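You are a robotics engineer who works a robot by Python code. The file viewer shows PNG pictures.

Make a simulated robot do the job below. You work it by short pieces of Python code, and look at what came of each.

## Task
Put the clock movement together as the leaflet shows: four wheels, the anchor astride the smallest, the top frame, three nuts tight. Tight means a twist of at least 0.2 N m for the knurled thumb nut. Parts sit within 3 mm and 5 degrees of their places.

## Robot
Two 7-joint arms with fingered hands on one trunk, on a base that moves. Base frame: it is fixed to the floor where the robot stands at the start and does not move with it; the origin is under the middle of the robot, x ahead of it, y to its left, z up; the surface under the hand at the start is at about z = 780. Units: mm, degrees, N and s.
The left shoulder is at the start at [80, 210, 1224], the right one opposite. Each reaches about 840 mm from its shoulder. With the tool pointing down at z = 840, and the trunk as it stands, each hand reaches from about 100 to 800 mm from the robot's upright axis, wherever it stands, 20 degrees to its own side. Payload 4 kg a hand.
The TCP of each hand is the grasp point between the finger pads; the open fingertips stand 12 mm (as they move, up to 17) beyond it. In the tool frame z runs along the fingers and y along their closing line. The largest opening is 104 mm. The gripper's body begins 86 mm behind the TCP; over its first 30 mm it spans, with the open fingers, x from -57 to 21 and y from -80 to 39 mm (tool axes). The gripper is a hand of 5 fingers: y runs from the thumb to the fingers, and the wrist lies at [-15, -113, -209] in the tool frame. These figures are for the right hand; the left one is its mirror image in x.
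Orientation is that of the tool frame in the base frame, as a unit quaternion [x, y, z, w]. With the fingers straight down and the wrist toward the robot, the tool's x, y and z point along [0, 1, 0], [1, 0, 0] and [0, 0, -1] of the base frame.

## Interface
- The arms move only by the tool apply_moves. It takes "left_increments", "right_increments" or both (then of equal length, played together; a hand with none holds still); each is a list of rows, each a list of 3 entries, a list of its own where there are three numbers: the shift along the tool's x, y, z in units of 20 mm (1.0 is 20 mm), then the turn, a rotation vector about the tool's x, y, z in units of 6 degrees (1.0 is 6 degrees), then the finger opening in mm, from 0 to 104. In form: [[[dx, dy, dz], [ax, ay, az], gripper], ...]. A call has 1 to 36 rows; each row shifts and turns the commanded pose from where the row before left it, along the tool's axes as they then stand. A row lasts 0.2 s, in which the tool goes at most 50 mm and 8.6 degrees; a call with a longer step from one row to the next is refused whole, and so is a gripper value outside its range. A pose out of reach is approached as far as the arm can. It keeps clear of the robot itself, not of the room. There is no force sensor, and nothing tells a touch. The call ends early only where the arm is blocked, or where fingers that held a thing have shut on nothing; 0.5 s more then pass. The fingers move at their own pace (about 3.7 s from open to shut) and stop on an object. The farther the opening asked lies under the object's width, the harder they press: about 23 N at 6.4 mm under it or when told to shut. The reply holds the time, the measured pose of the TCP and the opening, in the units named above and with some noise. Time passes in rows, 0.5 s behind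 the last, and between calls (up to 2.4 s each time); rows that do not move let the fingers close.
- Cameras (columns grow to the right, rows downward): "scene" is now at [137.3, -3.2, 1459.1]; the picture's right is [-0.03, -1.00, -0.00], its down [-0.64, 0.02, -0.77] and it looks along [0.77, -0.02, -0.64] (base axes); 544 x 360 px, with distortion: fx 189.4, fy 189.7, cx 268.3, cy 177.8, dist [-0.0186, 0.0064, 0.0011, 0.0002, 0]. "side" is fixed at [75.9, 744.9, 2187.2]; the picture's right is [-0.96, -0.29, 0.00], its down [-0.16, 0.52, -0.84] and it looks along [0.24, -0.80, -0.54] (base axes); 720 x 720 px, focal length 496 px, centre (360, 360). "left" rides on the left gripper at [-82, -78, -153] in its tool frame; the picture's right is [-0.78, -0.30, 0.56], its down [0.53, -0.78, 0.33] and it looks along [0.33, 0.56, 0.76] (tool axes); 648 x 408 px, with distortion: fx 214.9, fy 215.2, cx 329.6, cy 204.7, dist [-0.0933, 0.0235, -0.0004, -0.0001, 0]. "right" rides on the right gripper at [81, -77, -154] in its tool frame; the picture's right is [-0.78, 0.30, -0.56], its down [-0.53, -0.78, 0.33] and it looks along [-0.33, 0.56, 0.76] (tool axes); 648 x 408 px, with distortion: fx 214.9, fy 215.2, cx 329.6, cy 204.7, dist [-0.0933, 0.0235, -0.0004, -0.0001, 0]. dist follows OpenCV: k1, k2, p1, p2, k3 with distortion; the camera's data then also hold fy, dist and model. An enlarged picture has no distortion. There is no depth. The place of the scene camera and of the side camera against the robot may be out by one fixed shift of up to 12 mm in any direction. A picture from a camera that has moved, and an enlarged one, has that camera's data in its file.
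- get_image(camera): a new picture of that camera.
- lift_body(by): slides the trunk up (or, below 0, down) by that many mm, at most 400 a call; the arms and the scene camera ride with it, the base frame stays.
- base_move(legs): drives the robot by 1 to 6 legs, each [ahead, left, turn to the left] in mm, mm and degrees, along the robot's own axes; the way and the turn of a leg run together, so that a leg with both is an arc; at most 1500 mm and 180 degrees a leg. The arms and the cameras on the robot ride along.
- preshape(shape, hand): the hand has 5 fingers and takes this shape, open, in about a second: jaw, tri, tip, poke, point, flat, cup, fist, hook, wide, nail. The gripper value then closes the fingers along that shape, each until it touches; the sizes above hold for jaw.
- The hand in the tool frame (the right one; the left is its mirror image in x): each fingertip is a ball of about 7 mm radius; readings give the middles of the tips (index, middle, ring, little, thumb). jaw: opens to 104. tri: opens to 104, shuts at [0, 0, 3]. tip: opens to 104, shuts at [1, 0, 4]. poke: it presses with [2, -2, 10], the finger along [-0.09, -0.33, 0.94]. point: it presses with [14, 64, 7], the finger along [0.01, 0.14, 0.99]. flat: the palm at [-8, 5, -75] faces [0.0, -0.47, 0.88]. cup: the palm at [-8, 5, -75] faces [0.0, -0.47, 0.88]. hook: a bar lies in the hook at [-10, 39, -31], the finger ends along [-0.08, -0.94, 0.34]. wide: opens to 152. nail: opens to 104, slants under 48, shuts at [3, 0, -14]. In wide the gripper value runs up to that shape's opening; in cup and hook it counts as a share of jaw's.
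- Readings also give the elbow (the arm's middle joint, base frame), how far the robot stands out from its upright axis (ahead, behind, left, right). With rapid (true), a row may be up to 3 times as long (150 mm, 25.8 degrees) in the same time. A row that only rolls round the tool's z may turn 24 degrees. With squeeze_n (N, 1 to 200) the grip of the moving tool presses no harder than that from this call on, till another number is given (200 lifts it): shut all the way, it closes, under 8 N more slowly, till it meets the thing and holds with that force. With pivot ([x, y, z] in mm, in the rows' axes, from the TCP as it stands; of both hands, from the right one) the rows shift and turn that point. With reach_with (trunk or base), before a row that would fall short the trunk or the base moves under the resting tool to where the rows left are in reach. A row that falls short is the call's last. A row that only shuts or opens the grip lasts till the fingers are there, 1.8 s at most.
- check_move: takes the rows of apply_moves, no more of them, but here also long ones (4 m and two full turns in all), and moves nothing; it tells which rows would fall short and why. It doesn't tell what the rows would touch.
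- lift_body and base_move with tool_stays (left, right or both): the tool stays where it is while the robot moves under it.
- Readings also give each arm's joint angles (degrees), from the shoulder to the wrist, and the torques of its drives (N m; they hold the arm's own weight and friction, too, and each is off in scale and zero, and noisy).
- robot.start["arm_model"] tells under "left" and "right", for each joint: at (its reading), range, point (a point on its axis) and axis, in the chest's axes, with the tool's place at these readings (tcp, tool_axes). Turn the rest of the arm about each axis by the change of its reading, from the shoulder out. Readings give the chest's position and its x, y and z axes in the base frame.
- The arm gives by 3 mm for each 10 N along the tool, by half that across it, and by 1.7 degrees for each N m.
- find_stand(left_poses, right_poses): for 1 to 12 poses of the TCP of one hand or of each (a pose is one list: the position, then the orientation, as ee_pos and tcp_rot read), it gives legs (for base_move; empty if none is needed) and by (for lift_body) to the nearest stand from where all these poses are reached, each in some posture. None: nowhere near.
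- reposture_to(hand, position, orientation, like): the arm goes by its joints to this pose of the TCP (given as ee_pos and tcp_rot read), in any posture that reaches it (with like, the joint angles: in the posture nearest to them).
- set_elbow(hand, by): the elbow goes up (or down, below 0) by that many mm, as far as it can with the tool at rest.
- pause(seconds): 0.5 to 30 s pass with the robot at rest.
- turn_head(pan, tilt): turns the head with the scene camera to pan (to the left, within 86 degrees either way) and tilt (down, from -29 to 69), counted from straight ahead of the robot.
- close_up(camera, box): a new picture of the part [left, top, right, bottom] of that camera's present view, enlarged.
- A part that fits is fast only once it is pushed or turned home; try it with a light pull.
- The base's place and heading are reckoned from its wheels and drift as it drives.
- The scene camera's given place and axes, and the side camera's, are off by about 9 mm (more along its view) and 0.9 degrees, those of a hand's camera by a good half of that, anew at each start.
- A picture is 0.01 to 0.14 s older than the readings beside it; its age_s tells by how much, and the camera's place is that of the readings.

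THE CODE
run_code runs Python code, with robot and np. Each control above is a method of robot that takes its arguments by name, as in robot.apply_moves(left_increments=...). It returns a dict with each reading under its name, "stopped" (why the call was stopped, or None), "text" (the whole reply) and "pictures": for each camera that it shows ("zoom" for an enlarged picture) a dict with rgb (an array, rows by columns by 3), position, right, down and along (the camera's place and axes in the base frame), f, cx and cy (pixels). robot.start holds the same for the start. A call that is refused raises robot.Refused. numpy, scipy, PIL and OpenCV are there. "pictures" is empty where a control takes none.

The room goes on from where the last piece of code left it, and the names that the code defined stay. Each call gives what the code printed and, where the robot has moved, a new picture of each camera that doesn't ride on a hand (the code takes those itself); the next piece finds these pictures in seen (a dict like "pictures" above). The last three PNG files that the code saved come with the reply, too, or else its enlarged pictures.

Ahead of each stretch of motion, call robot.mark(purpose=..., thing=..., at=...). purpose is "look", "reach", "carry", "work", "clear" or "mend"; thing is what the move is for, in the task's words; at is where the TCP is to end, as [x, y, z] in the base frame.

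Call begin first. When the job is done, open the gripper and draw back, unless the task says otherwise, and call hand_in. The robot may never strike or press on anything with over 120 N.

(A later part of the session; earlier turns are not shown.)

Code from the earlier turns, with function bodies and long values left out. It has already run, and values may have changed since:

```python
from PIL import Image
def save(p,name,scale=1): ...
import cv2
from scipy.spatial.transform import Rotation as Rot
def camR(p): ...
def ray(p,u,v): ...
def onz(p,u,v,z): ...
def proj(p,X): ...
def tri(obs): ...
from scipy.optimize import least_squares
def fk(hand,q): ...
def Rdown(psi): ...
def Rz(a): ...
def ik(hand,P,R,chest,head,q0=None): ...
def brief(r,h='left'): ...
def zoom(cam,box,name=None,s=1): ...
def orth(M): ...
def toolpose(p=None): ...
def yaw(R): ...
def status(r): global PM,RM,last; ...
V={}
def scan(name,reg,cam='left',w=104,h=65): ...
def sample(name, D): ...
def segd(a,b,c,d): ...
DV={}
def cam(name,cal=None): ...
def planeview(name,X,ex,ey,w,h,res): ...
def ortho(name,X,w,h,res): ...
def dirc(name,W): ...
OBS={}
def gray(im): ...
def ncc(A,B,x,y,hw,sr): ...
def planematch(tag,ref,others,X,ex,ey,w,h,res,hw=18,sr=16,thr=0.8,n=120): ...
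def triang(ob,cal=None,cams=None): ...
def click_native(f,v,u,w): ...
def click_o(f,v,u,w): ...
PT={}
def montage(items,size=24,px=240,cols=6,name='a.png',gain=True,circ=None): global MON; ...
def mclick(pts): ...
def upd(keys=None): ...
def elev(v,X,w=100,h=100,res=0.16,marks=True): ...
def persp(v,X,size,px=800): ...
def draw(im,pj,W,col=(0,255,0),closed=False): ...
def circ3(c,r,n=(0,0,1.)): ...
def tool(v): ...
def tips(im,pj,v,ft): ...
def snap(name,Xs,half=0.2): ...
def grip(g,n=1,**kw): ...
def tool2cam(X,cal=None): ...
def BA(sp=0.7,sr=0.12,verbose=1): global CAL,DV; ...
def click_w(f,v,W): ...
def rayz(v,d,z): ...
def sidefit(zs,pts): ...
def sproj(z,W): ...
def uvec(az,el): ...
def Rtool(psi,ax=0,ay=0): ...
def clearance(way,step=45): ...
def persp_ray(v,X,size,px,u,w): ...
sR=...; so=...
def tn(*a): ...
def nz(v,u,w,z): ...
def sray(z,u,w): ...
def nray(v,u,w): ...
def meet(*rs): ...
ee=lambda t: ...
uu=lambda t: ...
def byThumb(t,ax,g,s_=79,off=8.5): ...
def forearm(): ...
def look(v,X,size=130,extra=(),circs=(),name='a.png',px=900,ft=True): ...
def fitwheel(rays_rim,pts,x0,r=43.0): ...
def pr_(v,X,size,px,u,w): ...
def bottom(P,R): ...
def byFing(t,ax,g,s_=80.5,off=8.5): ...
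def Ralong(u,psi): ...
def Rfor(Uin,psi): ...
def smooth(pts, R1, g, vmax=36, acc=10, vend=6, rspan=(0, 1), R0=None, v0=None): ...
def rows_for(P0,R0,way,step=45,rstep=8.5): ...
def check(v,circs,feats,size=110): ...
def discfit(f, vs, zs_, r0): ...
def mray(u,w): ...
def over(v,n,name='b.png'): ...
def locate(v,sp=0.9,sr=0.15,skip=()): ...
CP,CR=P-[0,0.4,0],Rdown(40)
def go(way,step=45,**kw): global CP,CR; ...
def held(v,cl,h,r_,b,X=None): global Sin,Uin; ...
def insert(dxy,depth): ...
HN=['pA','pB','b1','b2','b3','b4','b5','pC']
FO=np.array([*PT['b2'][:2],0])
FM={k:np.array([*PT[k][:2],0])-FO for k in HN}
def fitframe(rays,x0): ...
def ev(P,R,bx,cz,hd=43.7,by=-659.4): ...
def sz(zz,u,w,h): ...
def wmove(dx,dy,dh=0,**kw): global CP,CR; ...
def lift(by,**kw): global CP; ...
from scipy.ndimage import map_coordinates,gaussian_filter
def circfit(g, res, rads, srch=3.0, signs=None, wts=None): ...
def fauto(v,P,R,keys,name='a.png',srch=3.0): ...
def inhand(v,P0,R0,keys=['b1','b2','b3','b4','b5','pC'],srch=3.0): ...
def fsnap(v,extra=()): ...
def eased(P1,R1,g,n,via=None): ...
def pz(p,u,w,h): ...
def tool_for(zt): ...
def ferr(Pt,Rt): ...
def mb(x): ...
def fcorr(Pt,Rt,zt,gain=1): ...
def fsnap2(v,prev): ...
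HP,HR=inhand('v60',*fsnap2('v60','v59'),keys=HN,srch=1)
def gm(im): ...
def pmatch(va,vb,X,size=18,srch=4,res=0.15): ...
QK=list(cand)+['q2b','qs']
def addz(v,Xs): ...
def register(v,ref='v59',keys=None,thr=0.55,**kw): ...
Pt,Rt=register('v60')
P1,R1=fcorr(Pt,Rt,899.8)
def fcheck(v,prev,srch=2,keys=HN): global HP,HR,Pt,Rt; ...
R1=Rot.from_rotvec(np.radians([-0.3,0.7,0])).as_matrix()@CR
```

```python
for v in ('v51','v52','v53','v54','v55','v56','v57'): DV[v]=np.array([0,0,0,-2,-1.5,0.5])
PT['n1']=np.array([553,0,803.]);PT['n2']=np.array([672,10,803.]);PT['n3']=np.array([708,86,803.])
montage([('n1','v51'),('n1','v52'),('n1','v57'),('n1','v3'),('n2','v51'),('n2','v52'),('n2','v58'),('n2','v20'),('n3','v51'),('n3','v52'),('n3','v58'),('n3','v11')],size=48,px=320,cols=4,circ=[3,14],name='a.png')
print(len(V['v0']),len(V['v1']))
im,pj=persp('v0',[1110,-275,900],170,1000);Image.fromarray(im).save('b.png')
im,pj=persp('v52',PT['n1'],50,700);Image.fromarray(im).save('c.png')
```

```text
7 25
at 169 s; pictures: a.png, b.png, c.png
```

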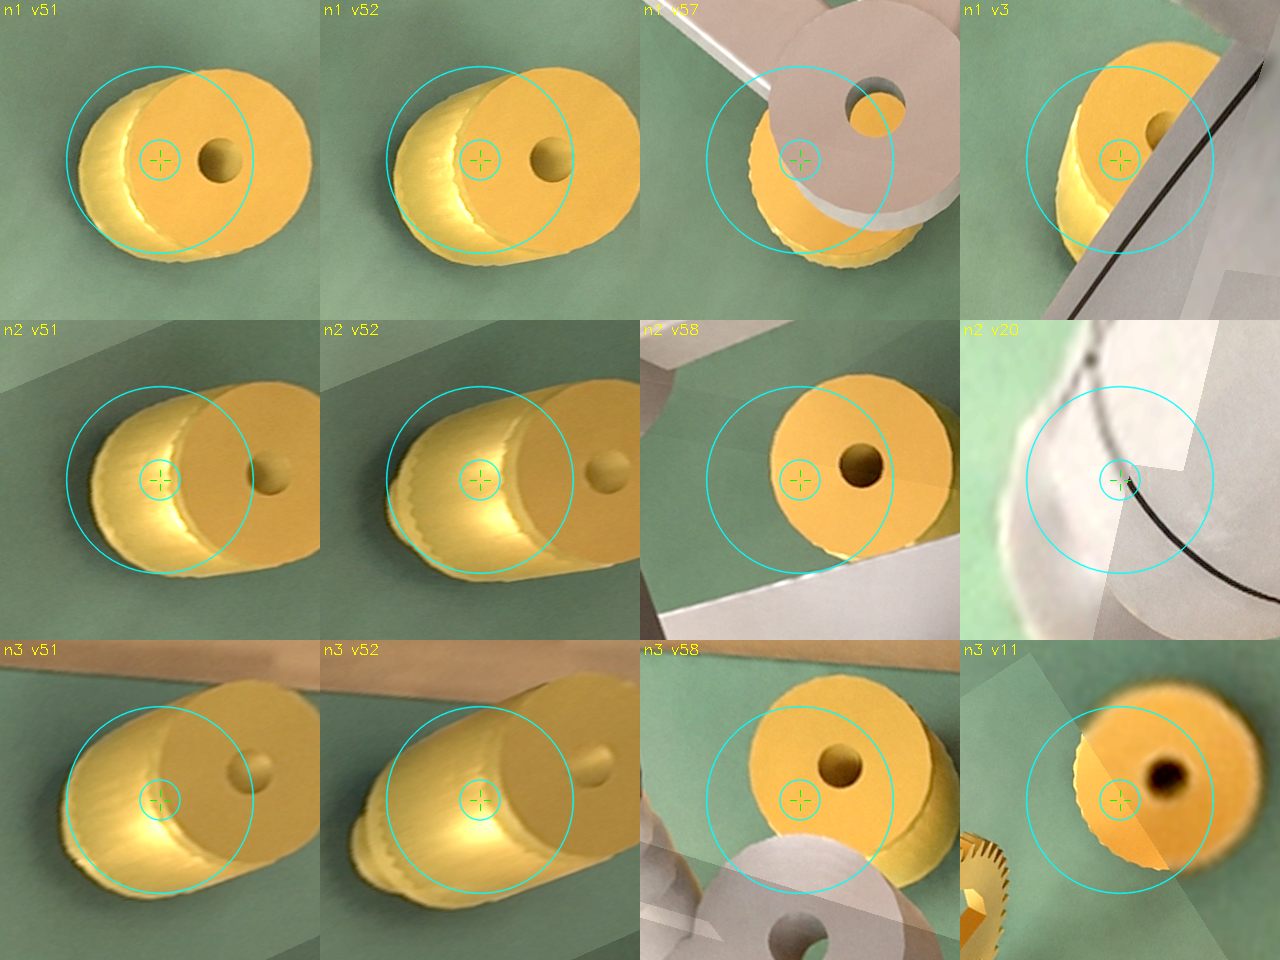

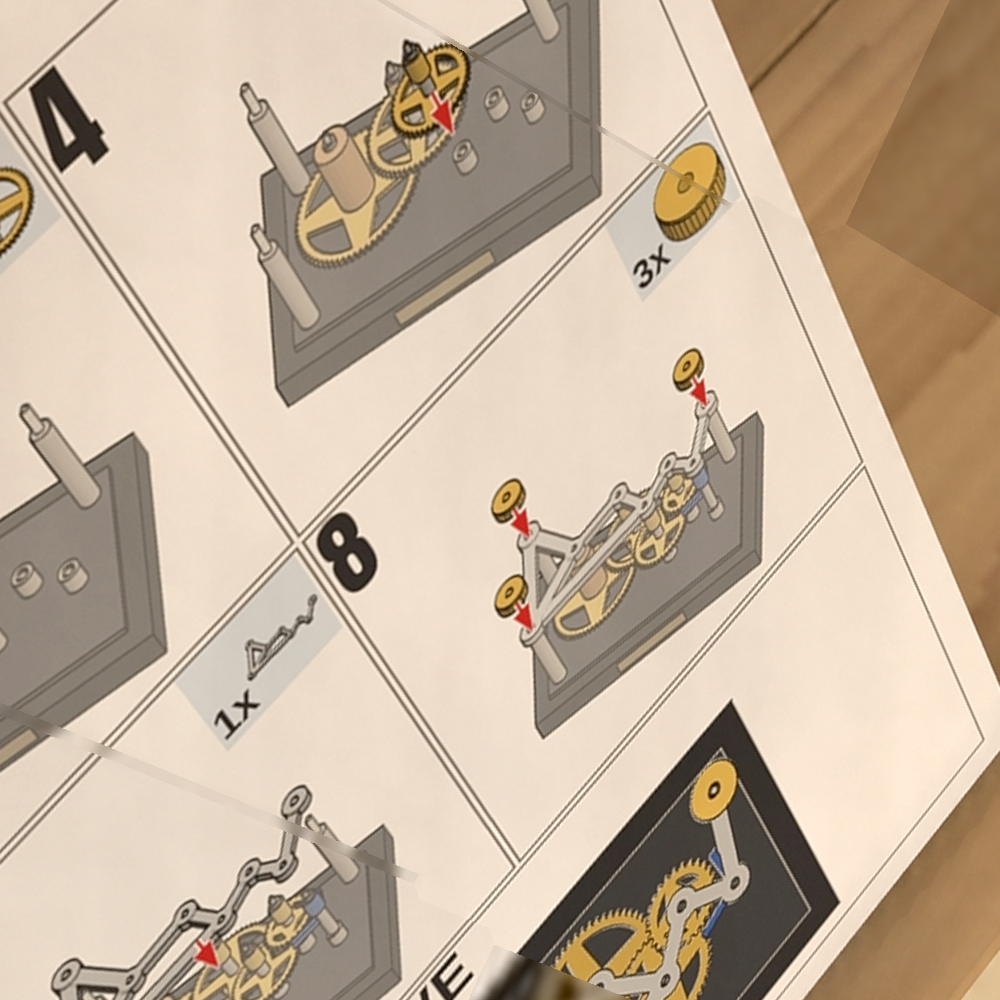

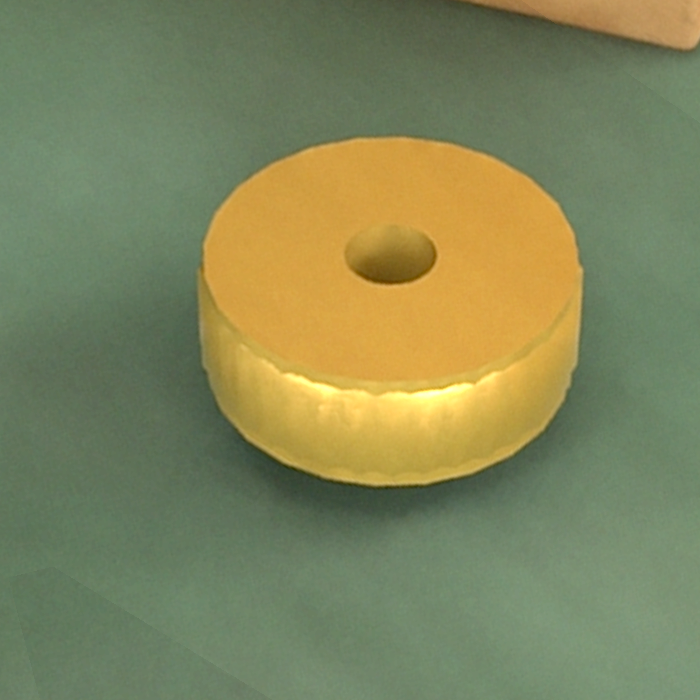

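```python
OBS.pop('n3',None)
mclick([(220,160),(551,160),(1167,133),(269,473),(607,471),(861,466),(250,772),(591,766),(840,765),(1167,778)]);upd(['n1','n2','n3'])
out=[]
for k,v in (('n1','v52'),('n3','v52'),('n2','v58'),('n2','v52')):
    o,R=cam(v);d=R@OBS[k][v];X=o+d*((PT[k]-o)@d);im,pj=persp(v,X-[0,0,6],44,600)
    for dz,r in ((0,13.5),(-10,13.5),(-14,8)): draw(im,pj,circ3(X+[0,0,dz],r),(255,0,0))
    out.append(im)
Image.fromarray(np.vstack([np.hstack(out[:2]),np.hstack(out[2:])])).save('a.png')
```

```text
n1 [558.15  -1.29 807.84] res [1.12 0.88 0.11]
n2 [683.68  10.38 806.74] res [0.93 1.36 1.85]
n3 [715.45  88.96 806.62] res [2.45 4.08 1.45 3.89]
at 169 s; pictures: a.png
```

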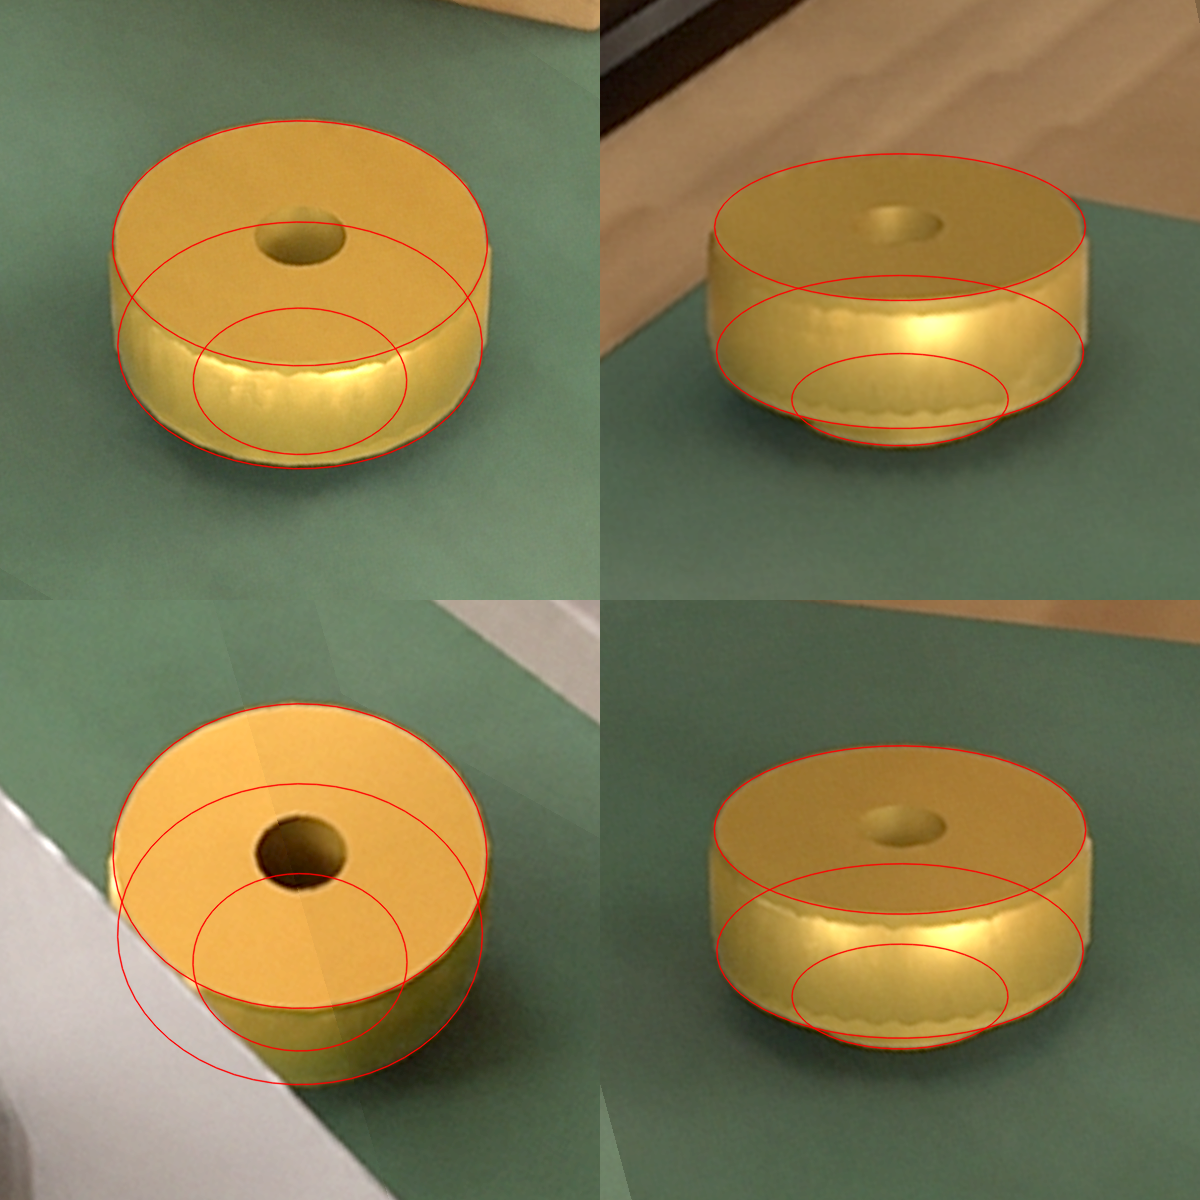

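```python
robot.mark(purpose='clear',thing='top frame',at=(CP+[0,0,40]).tolist())
grip(51)
OFF=np.array([5,-4,-0.8])
Pn=PT['n2']+[0,0,-1.3]
way=smooth([CP,CP+[0,0,22],[915,-20,925],[800,-5,915],Pn+OFF+[12,0,55],Pn+OFF+[0,0,24]],Rdown(107),51,vmax=36,acc=8,vend=4,rspan=(0.08,0.8))
way=[(P,R,51 if i<4 else 40) for i,(P,R,g) in enumerate(way)];print([w[0].round().tolist() for w in way]);print(clearance(way))
robot.mark(purpose='reach',thing='first nut',at=Pn.tolist())
go(way)
snap('v64',[PT['n2'],PM,PT['n1'],PT['n3'],[692,-61,807]]);DV['v64']=DV['v58'].copy()
def nutfit(v,X,srch=6,name='a.png',n_=(0,0,1.),fixz=None,r=13.5):
    # nut top centre from its hole and rim; range from the rim's size
    res=0.1;n=480;X=np.array(X,float);o,_=cam(v)
    im=ortho(v,X,n*res,n*res,res);c=circfit(im[...,0].astype(float),res,(3.3,r),srch)
    W=X+np.array([c[0]+.5-n/2,-(c[1]+.5-n/2),0])*res
    im=np.ascontiguousarray(ortho(v,W,36,36,0.05));im=(255*np.clip(im/np.percentile(im,99.7),0,1)**.8).astype(np.uint8)
    for rr in (3.3,r):
        for a in range(0,360,20): cv2.ellipse(im,(360*16-8,360*16-8),(int(rr*320),)*2,0,a,a+8,(255,0,0),1,cv2.LINE_AA,4)
    im2,pj=persp(v,W,90,720);tips(im2,pj,v,last['left_fingertips']);Image.fromarray(np.hstack([im,im2])).save(name)
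    Pt,Rt=tool(v);print('nut',W,'in tool',(W-Pt)@Rt);return W
W=nutfit('v64',PT['n2'])
```

```text
t 170.0 stop None | cam-tcp [949.87 -19.16 880.8 ] yaw 107.09 z-tilt [-5.25 -1.12] | read [949.7, -17.7, 880.0] open 50.9 
   q [21.8, 25.0, -17.4, 46.0, -32.3, -57.3, 71.8] tq [-0.11, 9.13, -0.55, 4.66, -0.72, 0.19, 0.0] elbow [806.4, -350.5, 1173.8] chest [854.2, -660.5, 1453.1]
   tips [[-8.8, 31.5, 3.9], [9.4, 33.1, 4.4], [24.5, -6.0, -57.7], [37.3, -8.2, -64.2], [0.4, -33.2, 2.5]]
[[952.0, -24.0, 887.0], [952.0, -24.0, 902.0], [935.0, -22.0, 919.0], [905.0, -19.0, 925.0], [870.0, -14.0, 923.0], [835.0, -9.0, 920.0], [800.0, -5.0, 915.0], [766.0, -1.0, 905.0], [734.0, 3.0, 889.0], [710.0, 6.0, 870.0], [696.0, 6.0, 851.0], [691.0, 6.0, 836.0], [689.0, 6.0, 829.0]]
13 rows; min forearm 60 min cam 143 max ik err 0 min elbow angle 42
[(73, 143, 0, 48), (84, 143, 0, 52), (96, 145, 0, 58), (99, 147, 0, 63), (97, 148, 0, 66), (95, 149, 0, 67), (91, 150, 0, 67), (84, 151, 0, 65), (74, 151, 0, 61), (69, 153, 0, 55), (65, 156, 0, 49), (62, 159, 0, 44), (60, 162, 0, 42)]
t 173.8 stop None | cam-tcp [686.97  13.43 827.9 ] yaw 106.72 z-tilt [-0.13 -0.27] | read [687.4, 14.2, 828.9] open 39.7 
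   q [59.1, 21.0, -5.4, 40.4, -9.8, -25.3, 17.5] tq [-0.35, 8.92, -0.64, 4.52, -0.16, 0.72, 0.04] elbow [743.9, -370.4, 1166.5] chest [852.7, -661.2, 1453.3]
   cmd [688.68   6.38 828.64] err [-1.71  7.05 -0.74]
nut [685.02  13.71 806.74] in tool [-0.89  0.74 21.38]
at 174 s; pictures: scene, side, a.png
```

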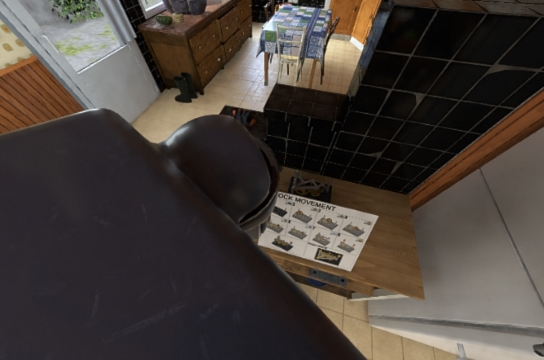

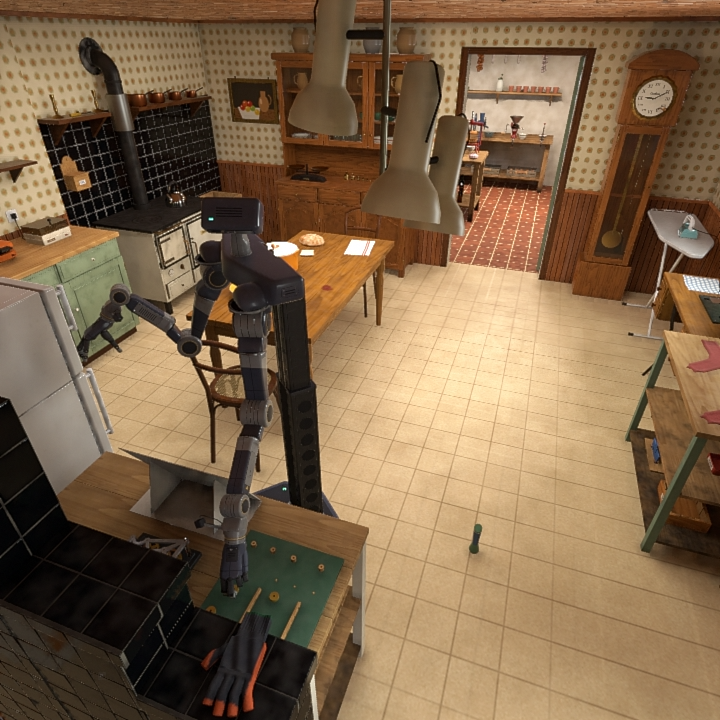

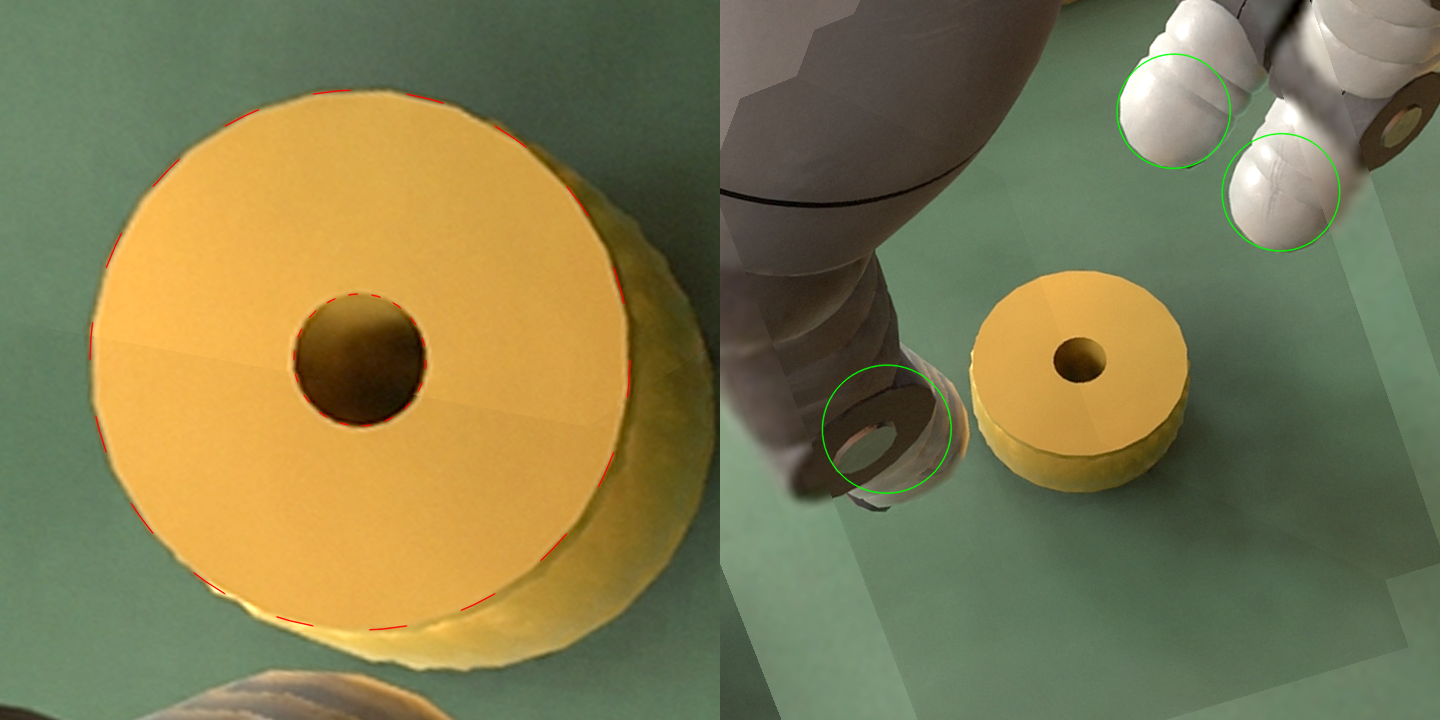

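```python
way=smooth([CP,CP+CR@[-0.5,0.5,23.0]],CR,35,vmax=10,acc=3,vend=3);print(clearance(way),forearm());go(way)
grip(16,2)
snap('v65',[PM,PT['n1'],PT['n3'],[692,-61,807]]);DV['v65']=DV['v58'].copy();W=nutfit('v65',W);print(forearm())
```

```text
4 rows; min forearm 55 min cam 164 max ik err 0 min elbow angle 33
[(59, 164, 0, 40), (57, 167, 0, 37), (56, 170, 0, 34), (55, 172, 0, 33)] 67
t 174.8 stop None | cam-tcp [688.36  13.69 807.56] yaw 106.66 z-tilt [-0.27 -0.36] | read [689.3, 15.4, 806.3] open 35.3 
   q [58.0, 23.9, -4.6, 31.6, -12.9, -19.6, 21.0] tq [-0.29, 8.6, -0.6, 4.72, -0.11, 0.71, 0.02] elbow [744.6, -353.9, 1169.9] chest [852.7, -661.1, 1453.3]
   cmd [689.01   7.   805.64] err [-0.65  6.69  1.92]
t 176.3 stop None | cam-tcp [686.95  13.89 806.94] yaw 106.76 z-tilt [-0.17 -0.18] | read [688.9, 15.0, 806.1] open 20.5 
   q [58.1, 23.9, -4.6, 31.6, -12.9, -19.5, 21.0] tq [-0.12, 8.99, -0.7, 4.49, -0.1, 0.64, 0.0] elbow [744.6, -353.9, 1169.9] chest [852.8, -661.2, 1453.3]
   tips [[-9.5, 15.2, 3.0], [8.8, 16.5, 4.5], [24.6, -6.7, -62.2], [36.7, -6.4, -67.9], [-0.1, -16.6, 1.4]]
nut [682.43  14.38 806.74] in tool [1.57 1.63 0.42]
61
at 176 s; pictures: scene, side, a.png
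```

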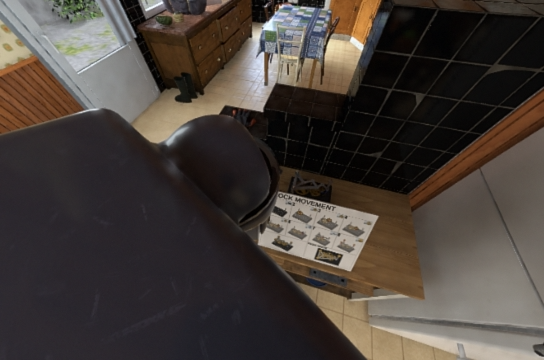

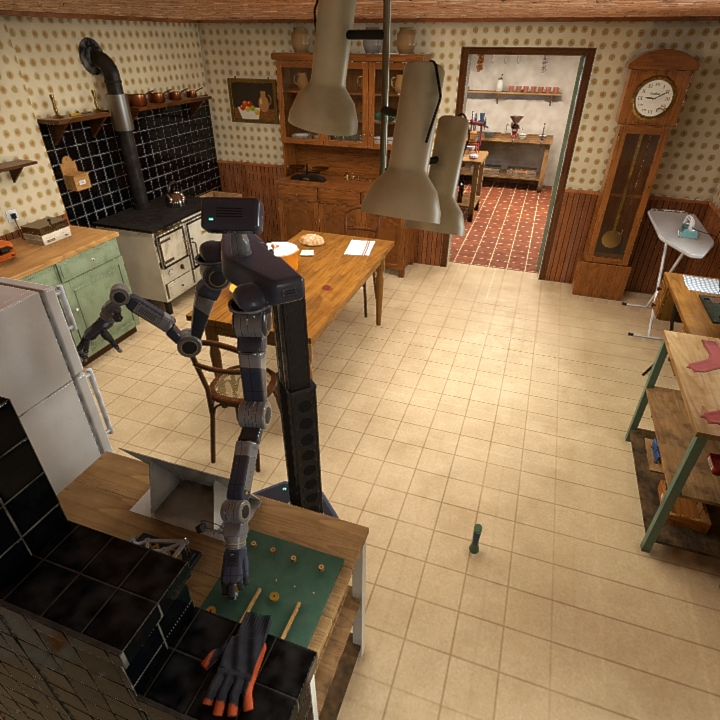

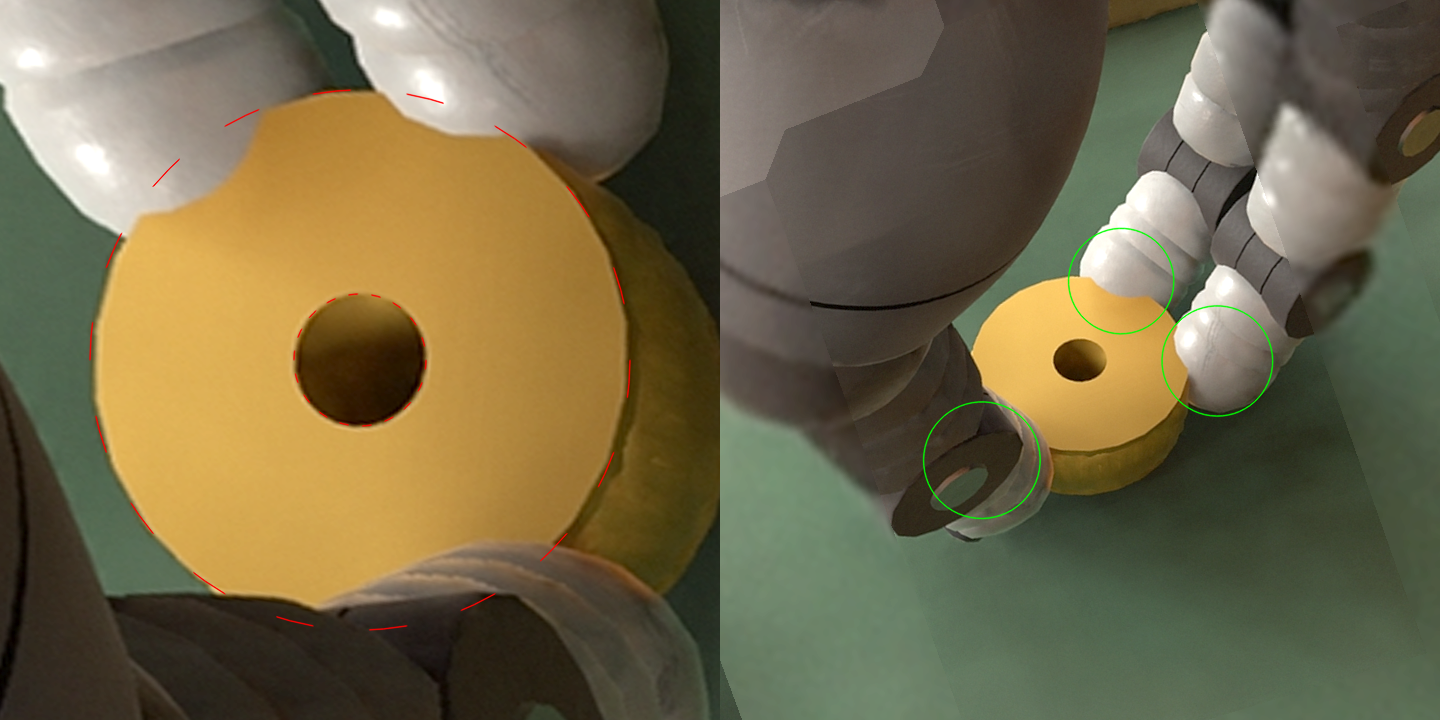

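```python
def nutpose(v,X,nrm=(0,0,1.),r=13.42,name='a.png',prior=None,hole=True,band=0.9):
    o,_=cam(v);X=np.array(X,float);nrm=np.array(nrm,float)
    for it,bw in enumerate((band,0.5,0.35)):
        ex=np.cross([0,1,0],nrm);ex/=np.linalg.norm(ex);ey=np.cross(nrm,ex)
        im=planeview(v,X,ex,-ey,36,36,0.05);g=gaussian_filter(im.astype(float),(2,2,0));E=[]
        face=np.median(np.concatenate([g[360+int(150*np.sin(t)),360+int(150*np.cos(t))][None] for t in np.linspace(0,6.28,40)]),0)
        for rr,sg in ((r,-1),(3.27,1))[:1+hole]:
            for t in np.linspace(0,2*np.pi,120 if rr>5 else 36,endpoint=False):
                q=np.arange(rr-bw-.4,rr+bw+.401,0.025);pr=np.stack([map_coordinates(g[...,c],[359.5-q*20*np.sin(t),359.5+q*20*np.cos(t)],order=1) for c in range(3)],1)
                d=np.linalg.norm(np.gradient(pr,axis=0),axis=1);i=16+d[16:-16].argmax();c=pr[i+sg*14]
                ok=16<i<len(q)-17 and d[i]>0.35 and abs(c[2]/c[0]-face[2]/face[0])<0.15
                if ok: W=X+q[i]*(ex*np.cos(t)+ey*np.sin(t));E.append(np.r_[(W-o)/np.linalg.norm(W-o),rr])
        E=np.array(E)
        def f(x):
            n=np.r_[x[3:5],1];n/=np.linalg.norm(n);W=o+E[:,:3]*(((x[:3]-o)@n)/(E[:,:3]@n))[:,None];e=(np.linalg.norm(W-x[:3],axis=1)-E[:,3])/0.06
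            return np.r_[np.sign(e)*np.sqrt(np.log1p(e*e)),prior(x) if prior else []]
        s=least_squares(f,np.r_[X,nrm[:2]/nrm[2]],x_scale=[1,1,1,.02,.02]);X=s.x[:3];nrm=np.r_[s.x[3:],1];nrm/=np.linalg.norm(nrm)
    ex=np.cross([0,1,0],nrm);ex/=np.linalg.norm(ex);ey=np.cross(nrm,ex)
    im=planeview(v,X,ex,-ey,36,36,0.05);im=np.ascontiguousarray((255*np.clip(im/np.percentile(im,99.7),0,1)**.8).astype(np.uint8))
    for rr in (3.27,r):
        for a in range(0,360,20): cv2.ellipse(im,(360*16-8,360*16-8),(int(rr*320),)*2,0,a,a+8,(255,0,0),1,cv2.LINE_AA,4)
    im2,pj=persp(v,X-[0,0,8],90,720)
    if name: Image.fromarray(np.hstack([im,im2])).save(name)
    Pt,Rt=tool(v);print(v,'nut',X,'tilt',np.degrees(nrm[:2]),'| in tool',(X-Pt)@Rt,'tilt',np.degrees((-nrm@Rt)[:2]),'n',len(E),'cost %.0f'%s.cost);return X,nrm
X64,_=nutpose('v64',[685.02,13.71,806.74],name=None);X65,n65=nutpose('v65',W,name=None)
NP=(X65-tool('v65')[0])@tool('v65')[1];NN=n65@tool('v65')[1]
robot.mark(purpose='carry',thing='first nut',at=(PT['pA']+[0,0,12]).tolist())
go(smooth([CP,CP+[3,0,20]],CR,16,vmax=10,acc=3,vend=3))
def nsnap(v,dv,extra=(),srch=3,**kw):
    global NP,NN
    snap(v,[PM]+list(extra));DV[v]=DV[dv].copy();Pt,Rt=tool(v);W=nutfit(v,Pt+Rt@NP,srch=srch);X,n=nutpose(v,W,Rt@NN,**kw);NP=(X-Pt)@Rt;NN=n@Rt
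nsnap('v66','v58')
```

```text
v64 nut [685.33  13.51 807.32] tilt [-0.37 -0.35] | in tool [-1.12  0.45 20.8 ] tilt [-0.64  0.43] n 151 cost 38
v65 nut [683.3   13.91 808.13] tilt [-1.67  0.62] | in tool [ 0.88  0.92 -0.97] tilt [-1.6  -0.98] n 111 cost 18
t 177.5 stop None | cam-tcp [691.53  12.97 824.87] yaw 106.77 z-tilt [-0.13 -0.29] | read [690.0, 13.1, 825.4] open 19.8 
   q [58.3, 21.1, -4.9, 39.7, -10.8, -24.8, 18.7] tq [0.18, 8.86, -0.78, 4.77, 0.01, 0.79, -0.04] elbow [746.6, -371.2, 1165.6] chest [852.8, -661.1, 1453.3]
   cmd [692.01   7.   825.64] err [-0.47  5.97 -0.77]
nut [688.01  12.53 826.06] in tool [ 0.91  0.43 -0.96]
v66 nut [687.94  12.55 825.93] tilt [-0.35  1.14] | in tool [ 0.97  0.48 -0.83] tilt [-0.19 -0.96] n 115 cost 21
at 178 s; pictures: scene, side, a.png
```

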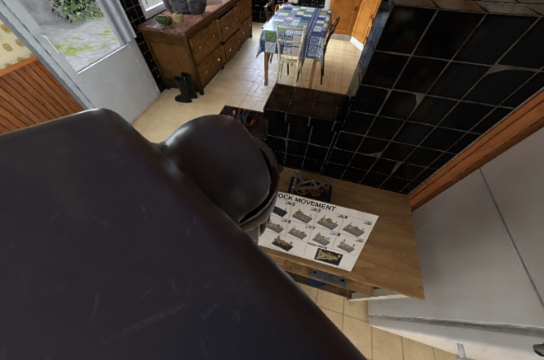

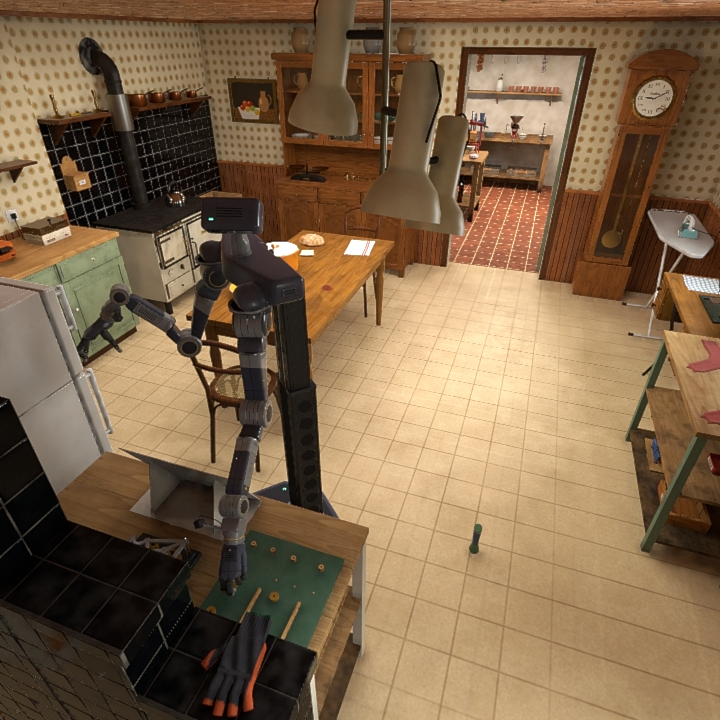

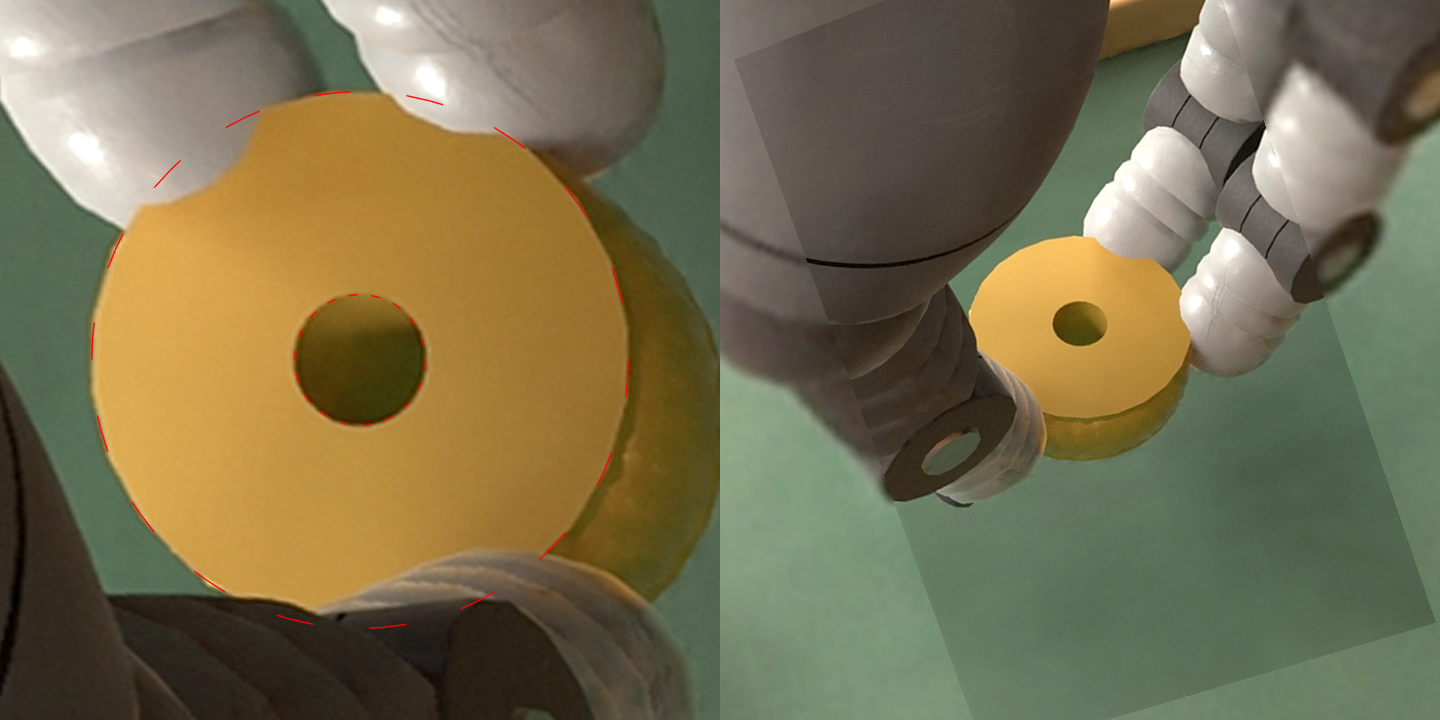

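```python
for k,v in (('n2','v58'),('n3','v58'),('n1','v51'),('n1','v52')):
    X,_=nutpose(v,rayz(v,OBS[k][v],806.8),name=None);o=cam(v)[0];print('   r if top at 806.8: %.3f'%(13.42*(o[2]-806.8)/(o[2]-X[2])))
OFF=np.array([5.3,-5.5,-0.8])
def Rnut(ps):
    R=Rdown(ps);n=R@NN;a=np.cross(n,[0,0,1.]);return Rot.from_rotvec(a*0.7).as_matrix()@R
R1=Rnut(192);P1=PT['pA']+[0,0,14+11]-R1@NP+OFF
way=smooth([CP,[715,0,868],[790,-30,922],P1+[-15,4,6],P1],R1,16,vmax=28,acc=5,vend=3);print(clearance(way));go(way);print(forearm())
FT=878.4
for k in HN: PT['F'+k]=FO+FM[k]+[0,0,FT]
nsnap('v67','v61',[PT['F'+k]+[4,0,0] for k in HN]+[PT['pA'],PT['pB']])
montage([(f,'v67') for f in ['pA','pB','pC','Fb1','Fb2','Fb3','Fb4','Fb5']],size=24,px=320,cols=4,circ=[2,9],name='b.png')
u_,w_=proj(seen['side'],PT['pA']+[0,0,12]);zs=zoom('side',[u_-60,w_-60,u_+60,w_+60]);Image.fromarray(zs['rgb'][240:480,240:480]).resize((960,960),Image.BICUBIC).save('c.png')
```

```text
v58 nut [684.43  10.7  807.93] tilt [-0.24 -0.51] | in tool [ 54.69  50.11 120.85] tilt [-3.18  0.04] n 142 cost 30
   r if top at 806.8: 13.476
v58 nut [716.43  88.47 807.53] tilt [-0.03  0.1 ] | in tool [  0.75 114.6  119.03] tilt [-2.8  -0.47] n 133 cost 27
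   r if top at 806.8: 13.456
v51 nut [557.99  -1.12 807.89] tilt [ 0.19 -0.01] | in tool [-69.15  71.34  97.73] tilt [  3.97 -10.6 ] n 135 cost 45
   r if top at 806.8: 13.485
v52 nut [558.85  -1.34 807.5 ] tilt [ 0.12 -0.03] | in tool [-69.21  70.24  24.22] tilt [  4.04 -10.51] n 145 cost 34
   r if top at 806.8: 13.482
16 rows; min forearm 55 min cam 163 max ik err 0 min elbow angle 28
[(57, 163, 0, 42), (56, 164, 0, 46), (55, 165, 0, 50), (59, 171, 0, 54), (68, 181, 0, 58), (79, 192, 0, 59), (88, 203, 0, 60), (96, 213, 0, 59), (102, 223, 0, 57), (106, 230, 0, 53), (110, 237, 0, 49), (116, 241, 0, 43), (121, 243, 0, 38), (125, 244, 0, 34), (127, 244, 0, 30), (128, 244, 0, 28)]
t 181.9 stop None | cam-tcp [876.36 -54.11 915.32] yaw -168.13 z-tilt [-0.73 -0.44] | read [877.0, -51.1, 914.8] open 20.3 
   q [16.3, 41.4, 5.8, 27.4, -32.2, -94.3, 133.8] tq [-0.08, 11.38, -1.15, 4.07, -0.68, -0.48, 0.0] elbow [859.3, -297.9, 1214.5] chest [854.3, -660.1, 1453.6]
   cmd [877.42 -59.57 913.55] err [-1.06  5.47  1.77]
133
nut [872.77 -54.74 915.68] in tool [ 1.06  0.27 -0.83]
v67 nut [872.78 -54.7  915.73] tilt [0.2  0.21] | in tool [ 1.03  0.25 -0.88] tilt [-0.04 -0.64] n 110 cost 38
at 182 s; pictures: scene, side, a.png, b.png, c.png
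```

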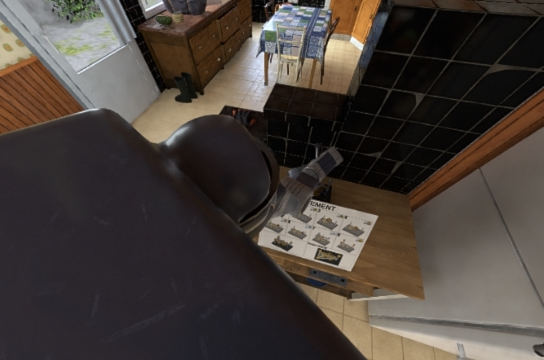

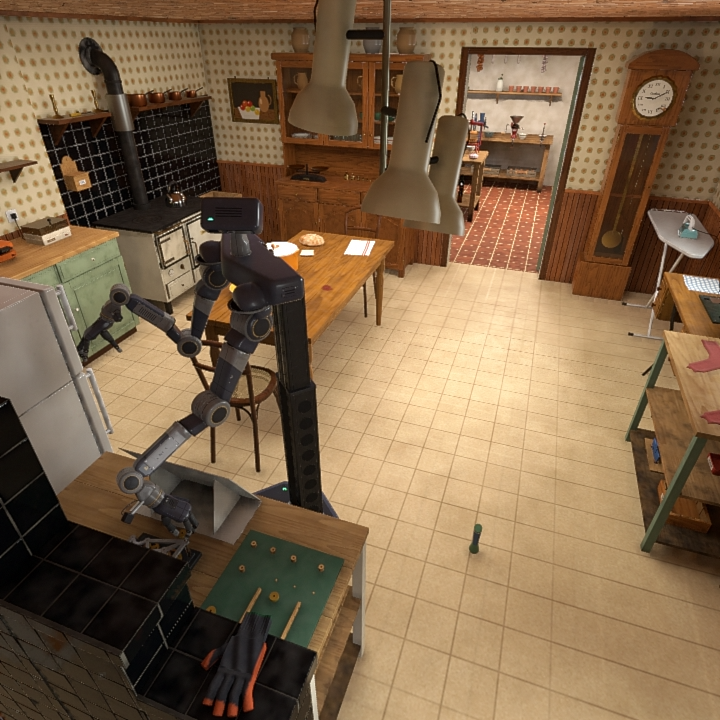

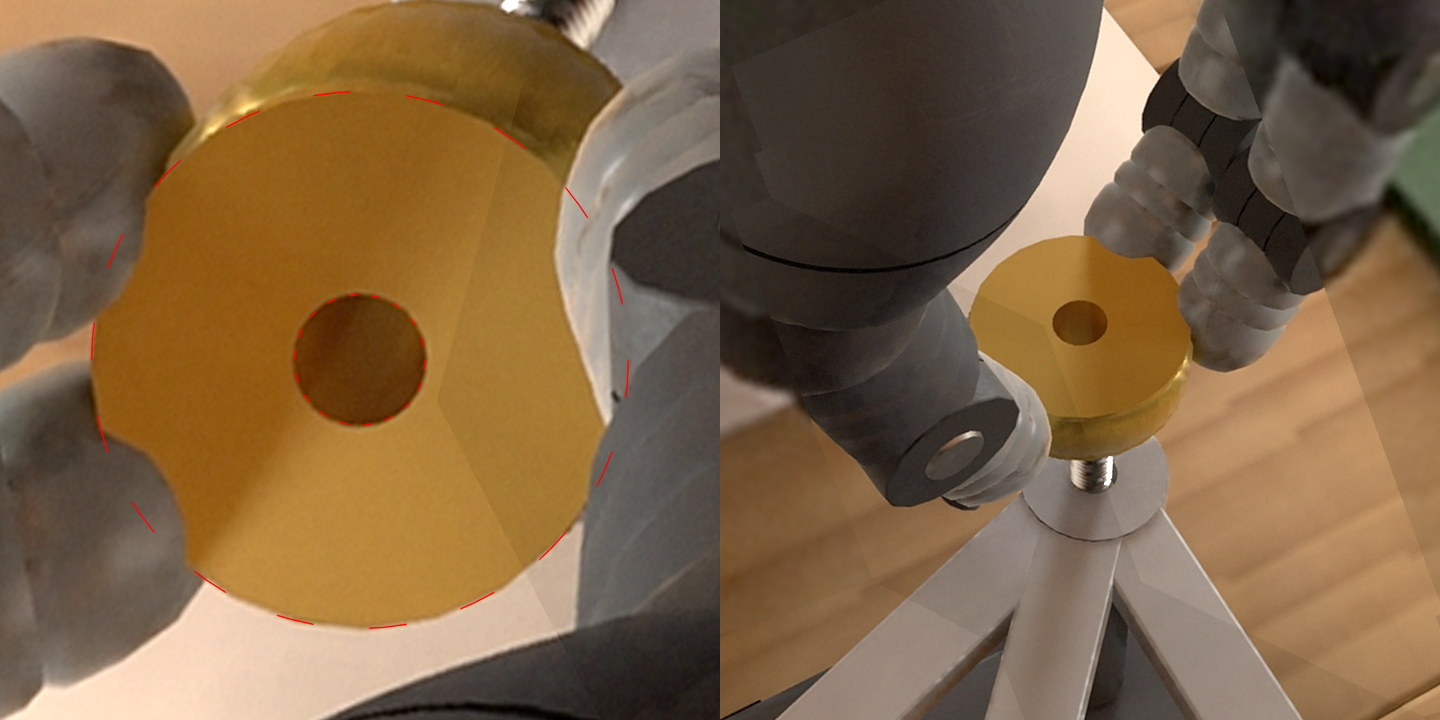

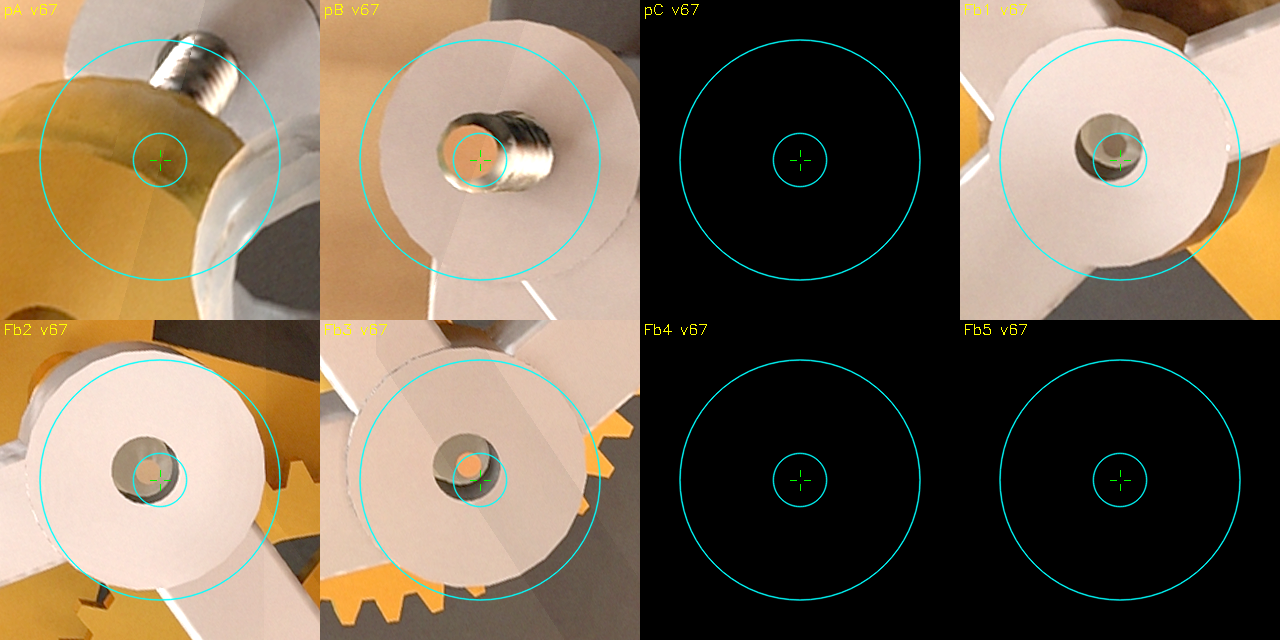

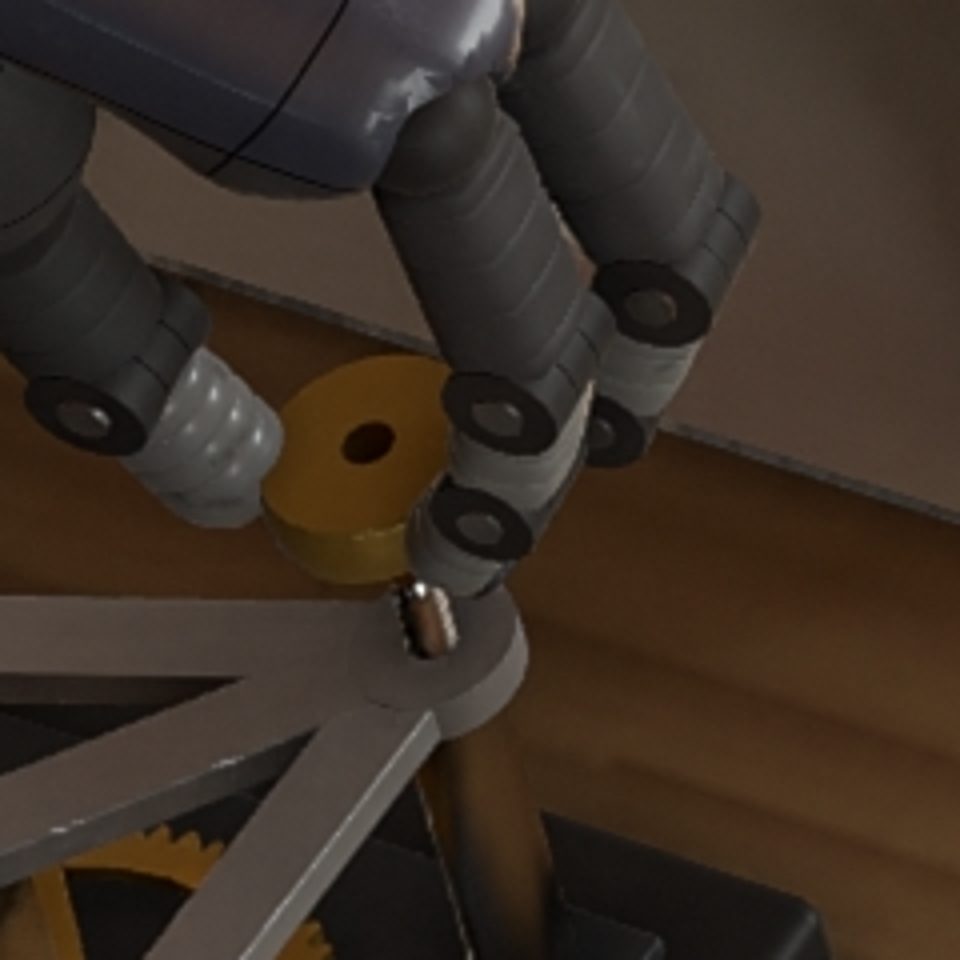

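```python
mclick([(471,151)])
def floc(v,keys,name='b.png',srch=3.0,**kw):
    res=0.09;n=320;out=np.zeros((n*2,n*4,3),np.uint8)
    for i,k in enumerate(keys):
        X=PT['F'+k];im=ortho(v,X,n*res,n*res,res);rads=(10.25,) if k[0]=='p' else (2.45,9.0)
        c=circfit(im.mean(2),res,rads,srch);im=np.ascontiguousarray((255*np.clip(im/max(1,np.percentile(im,99.7)),0,1)**.8).astype(np.uint8))
        for r in rads: cv2.circle(im,tuple(int(a*16) for a in c),int((r+.35)/res*16),(255,0,0),1,cv2.LINE_AA,4)
        cv2.putText(im,k,(3,14),0,.5,(255,255,0),1);out[i//4*n:(i//4+1)*n,i%4*n:(i%4+1)*n]=im
        click_w('F'+k,v,X+np.array([c[0]+.5-n/2,-(c[1]+.5-n/2),0])*res)
    if name: Image.fromarray(out[:n*((len(keys)+3)//4)]).save(name)
    return loc2(v,**kw)
D0=np.r_[np.radians([0,0,0.4]),-3.8,0.5,-0.6]
def loc2(v,skip=()):
    F=[k for k in OBS if v in OBS[k] and k in PT and k not in skip]
    def f(x):
        DV[v]=D0+np.r_[x[:3]/1000,x[3:]];o,R=cam(v)
        return np.r_[np.concatenate([np.cross(R@OBS[k][v],PT[k]-o)/0.13 for k in F]),x[:3]/2.6,x[3:]/1.3]
    s=least_squares(f,np.zeros(6),loss='soft_l1',f_scale=2);r=f(s.x);print('loc',v,np.degrees(DV[v][:3]),DV[v][3:],dict(zip(F,(0.13*np.linalg.norm(r[:-6].reshape(-1,3),axis=1)).round(2).tolist())))
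    return tool(v)
Pt,Rt=floc('v67',['pA','pB','b1','b2','b3'])
X,n=nutpose('v67',Pt+Rt@NP,Rt@NN,r=13.48,name=None);NP=(X-Pt)@Rt;NN=n@Rt;print('nut bottom - stud',X-14*n-PT['pA'])
def sortho(zs,X,w,res):
    u=(np.arange(int(round(w/res)))+.5)*res-w/2;W=np.array(X,float)+u[None,:,None]*[1,0,0]+u[:,None,None]*[0,-1,0];D=(W-so)@sR
    return cv2.remap(zs['rgb'],(zs['f']*D[...,0]/D[...,2]+zs['cx']-.5+SO[0]).astype(np.float32),(zs['f']*D[...,1]/D[...,2]+zs['cy']-.5+SO[1]).astype(np.float32),cv2.INTER_CUBIC)
SO=np.zeros(2)
def sfit(zs,items,name='c.png',srch=4):
    out=[];res_=[]
    for X,rads in items:
        im=sortho(zs,X,40,0.1);c=circfit(im[...,0].astype(float),0.1,rads,srch);im=np.ascontiguousarray((255*np.clip(im/np.percentile(im,99.5),0,1)**.8).astype(np.uint8))
        for r in rads:
            for a in range(0,360,30): cv2.ellipse(im,tuple(int(a*16) for a in c),(int(r*160),)*2,0,a,a+10,(255,0,0),1,cv2.LINE_AA,4)
        out.append(im);res_.append(np.array([c[0]+.5-200,-(c[1]+.5-200)])*0.1)
    Image.fromarray(np.hstack(out)).save(name);return np.array(res_)
e=sfit(zs,[(PT['FpA'],(10.25,)),(PT['Fb1'],(2.45,9)),(X,(3.3,13.5))]);print(e,e[2]-e[0],e[2]-e[1])
```

```text
loc v67 [-0.05  0.    0.53] [-3.48  0.32 -0.15] {'pB': 0.24, 'FpA': 0.12, 'FpB': 0.2, 'Fb1': 0.07, 'Fb2': 0.16, 'Fb3': 0.13}
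v67 nut [873.48 -56.   915.41] tilt [0.2  0.34] | in tool [ 1.4   0.62 -0.12] tilt [-0.05 -0.56] n 111 cost 40
nut bottom - stud [ 1.57 -0.97 11.22]
[[-0.22  1.23]
 [ 0.26  0.64]
 [ 0.25  0.64]] [ 0.46 -0.59] [-0.01 -0.  ]
at 182 s; pictures: b.png, c.png
```

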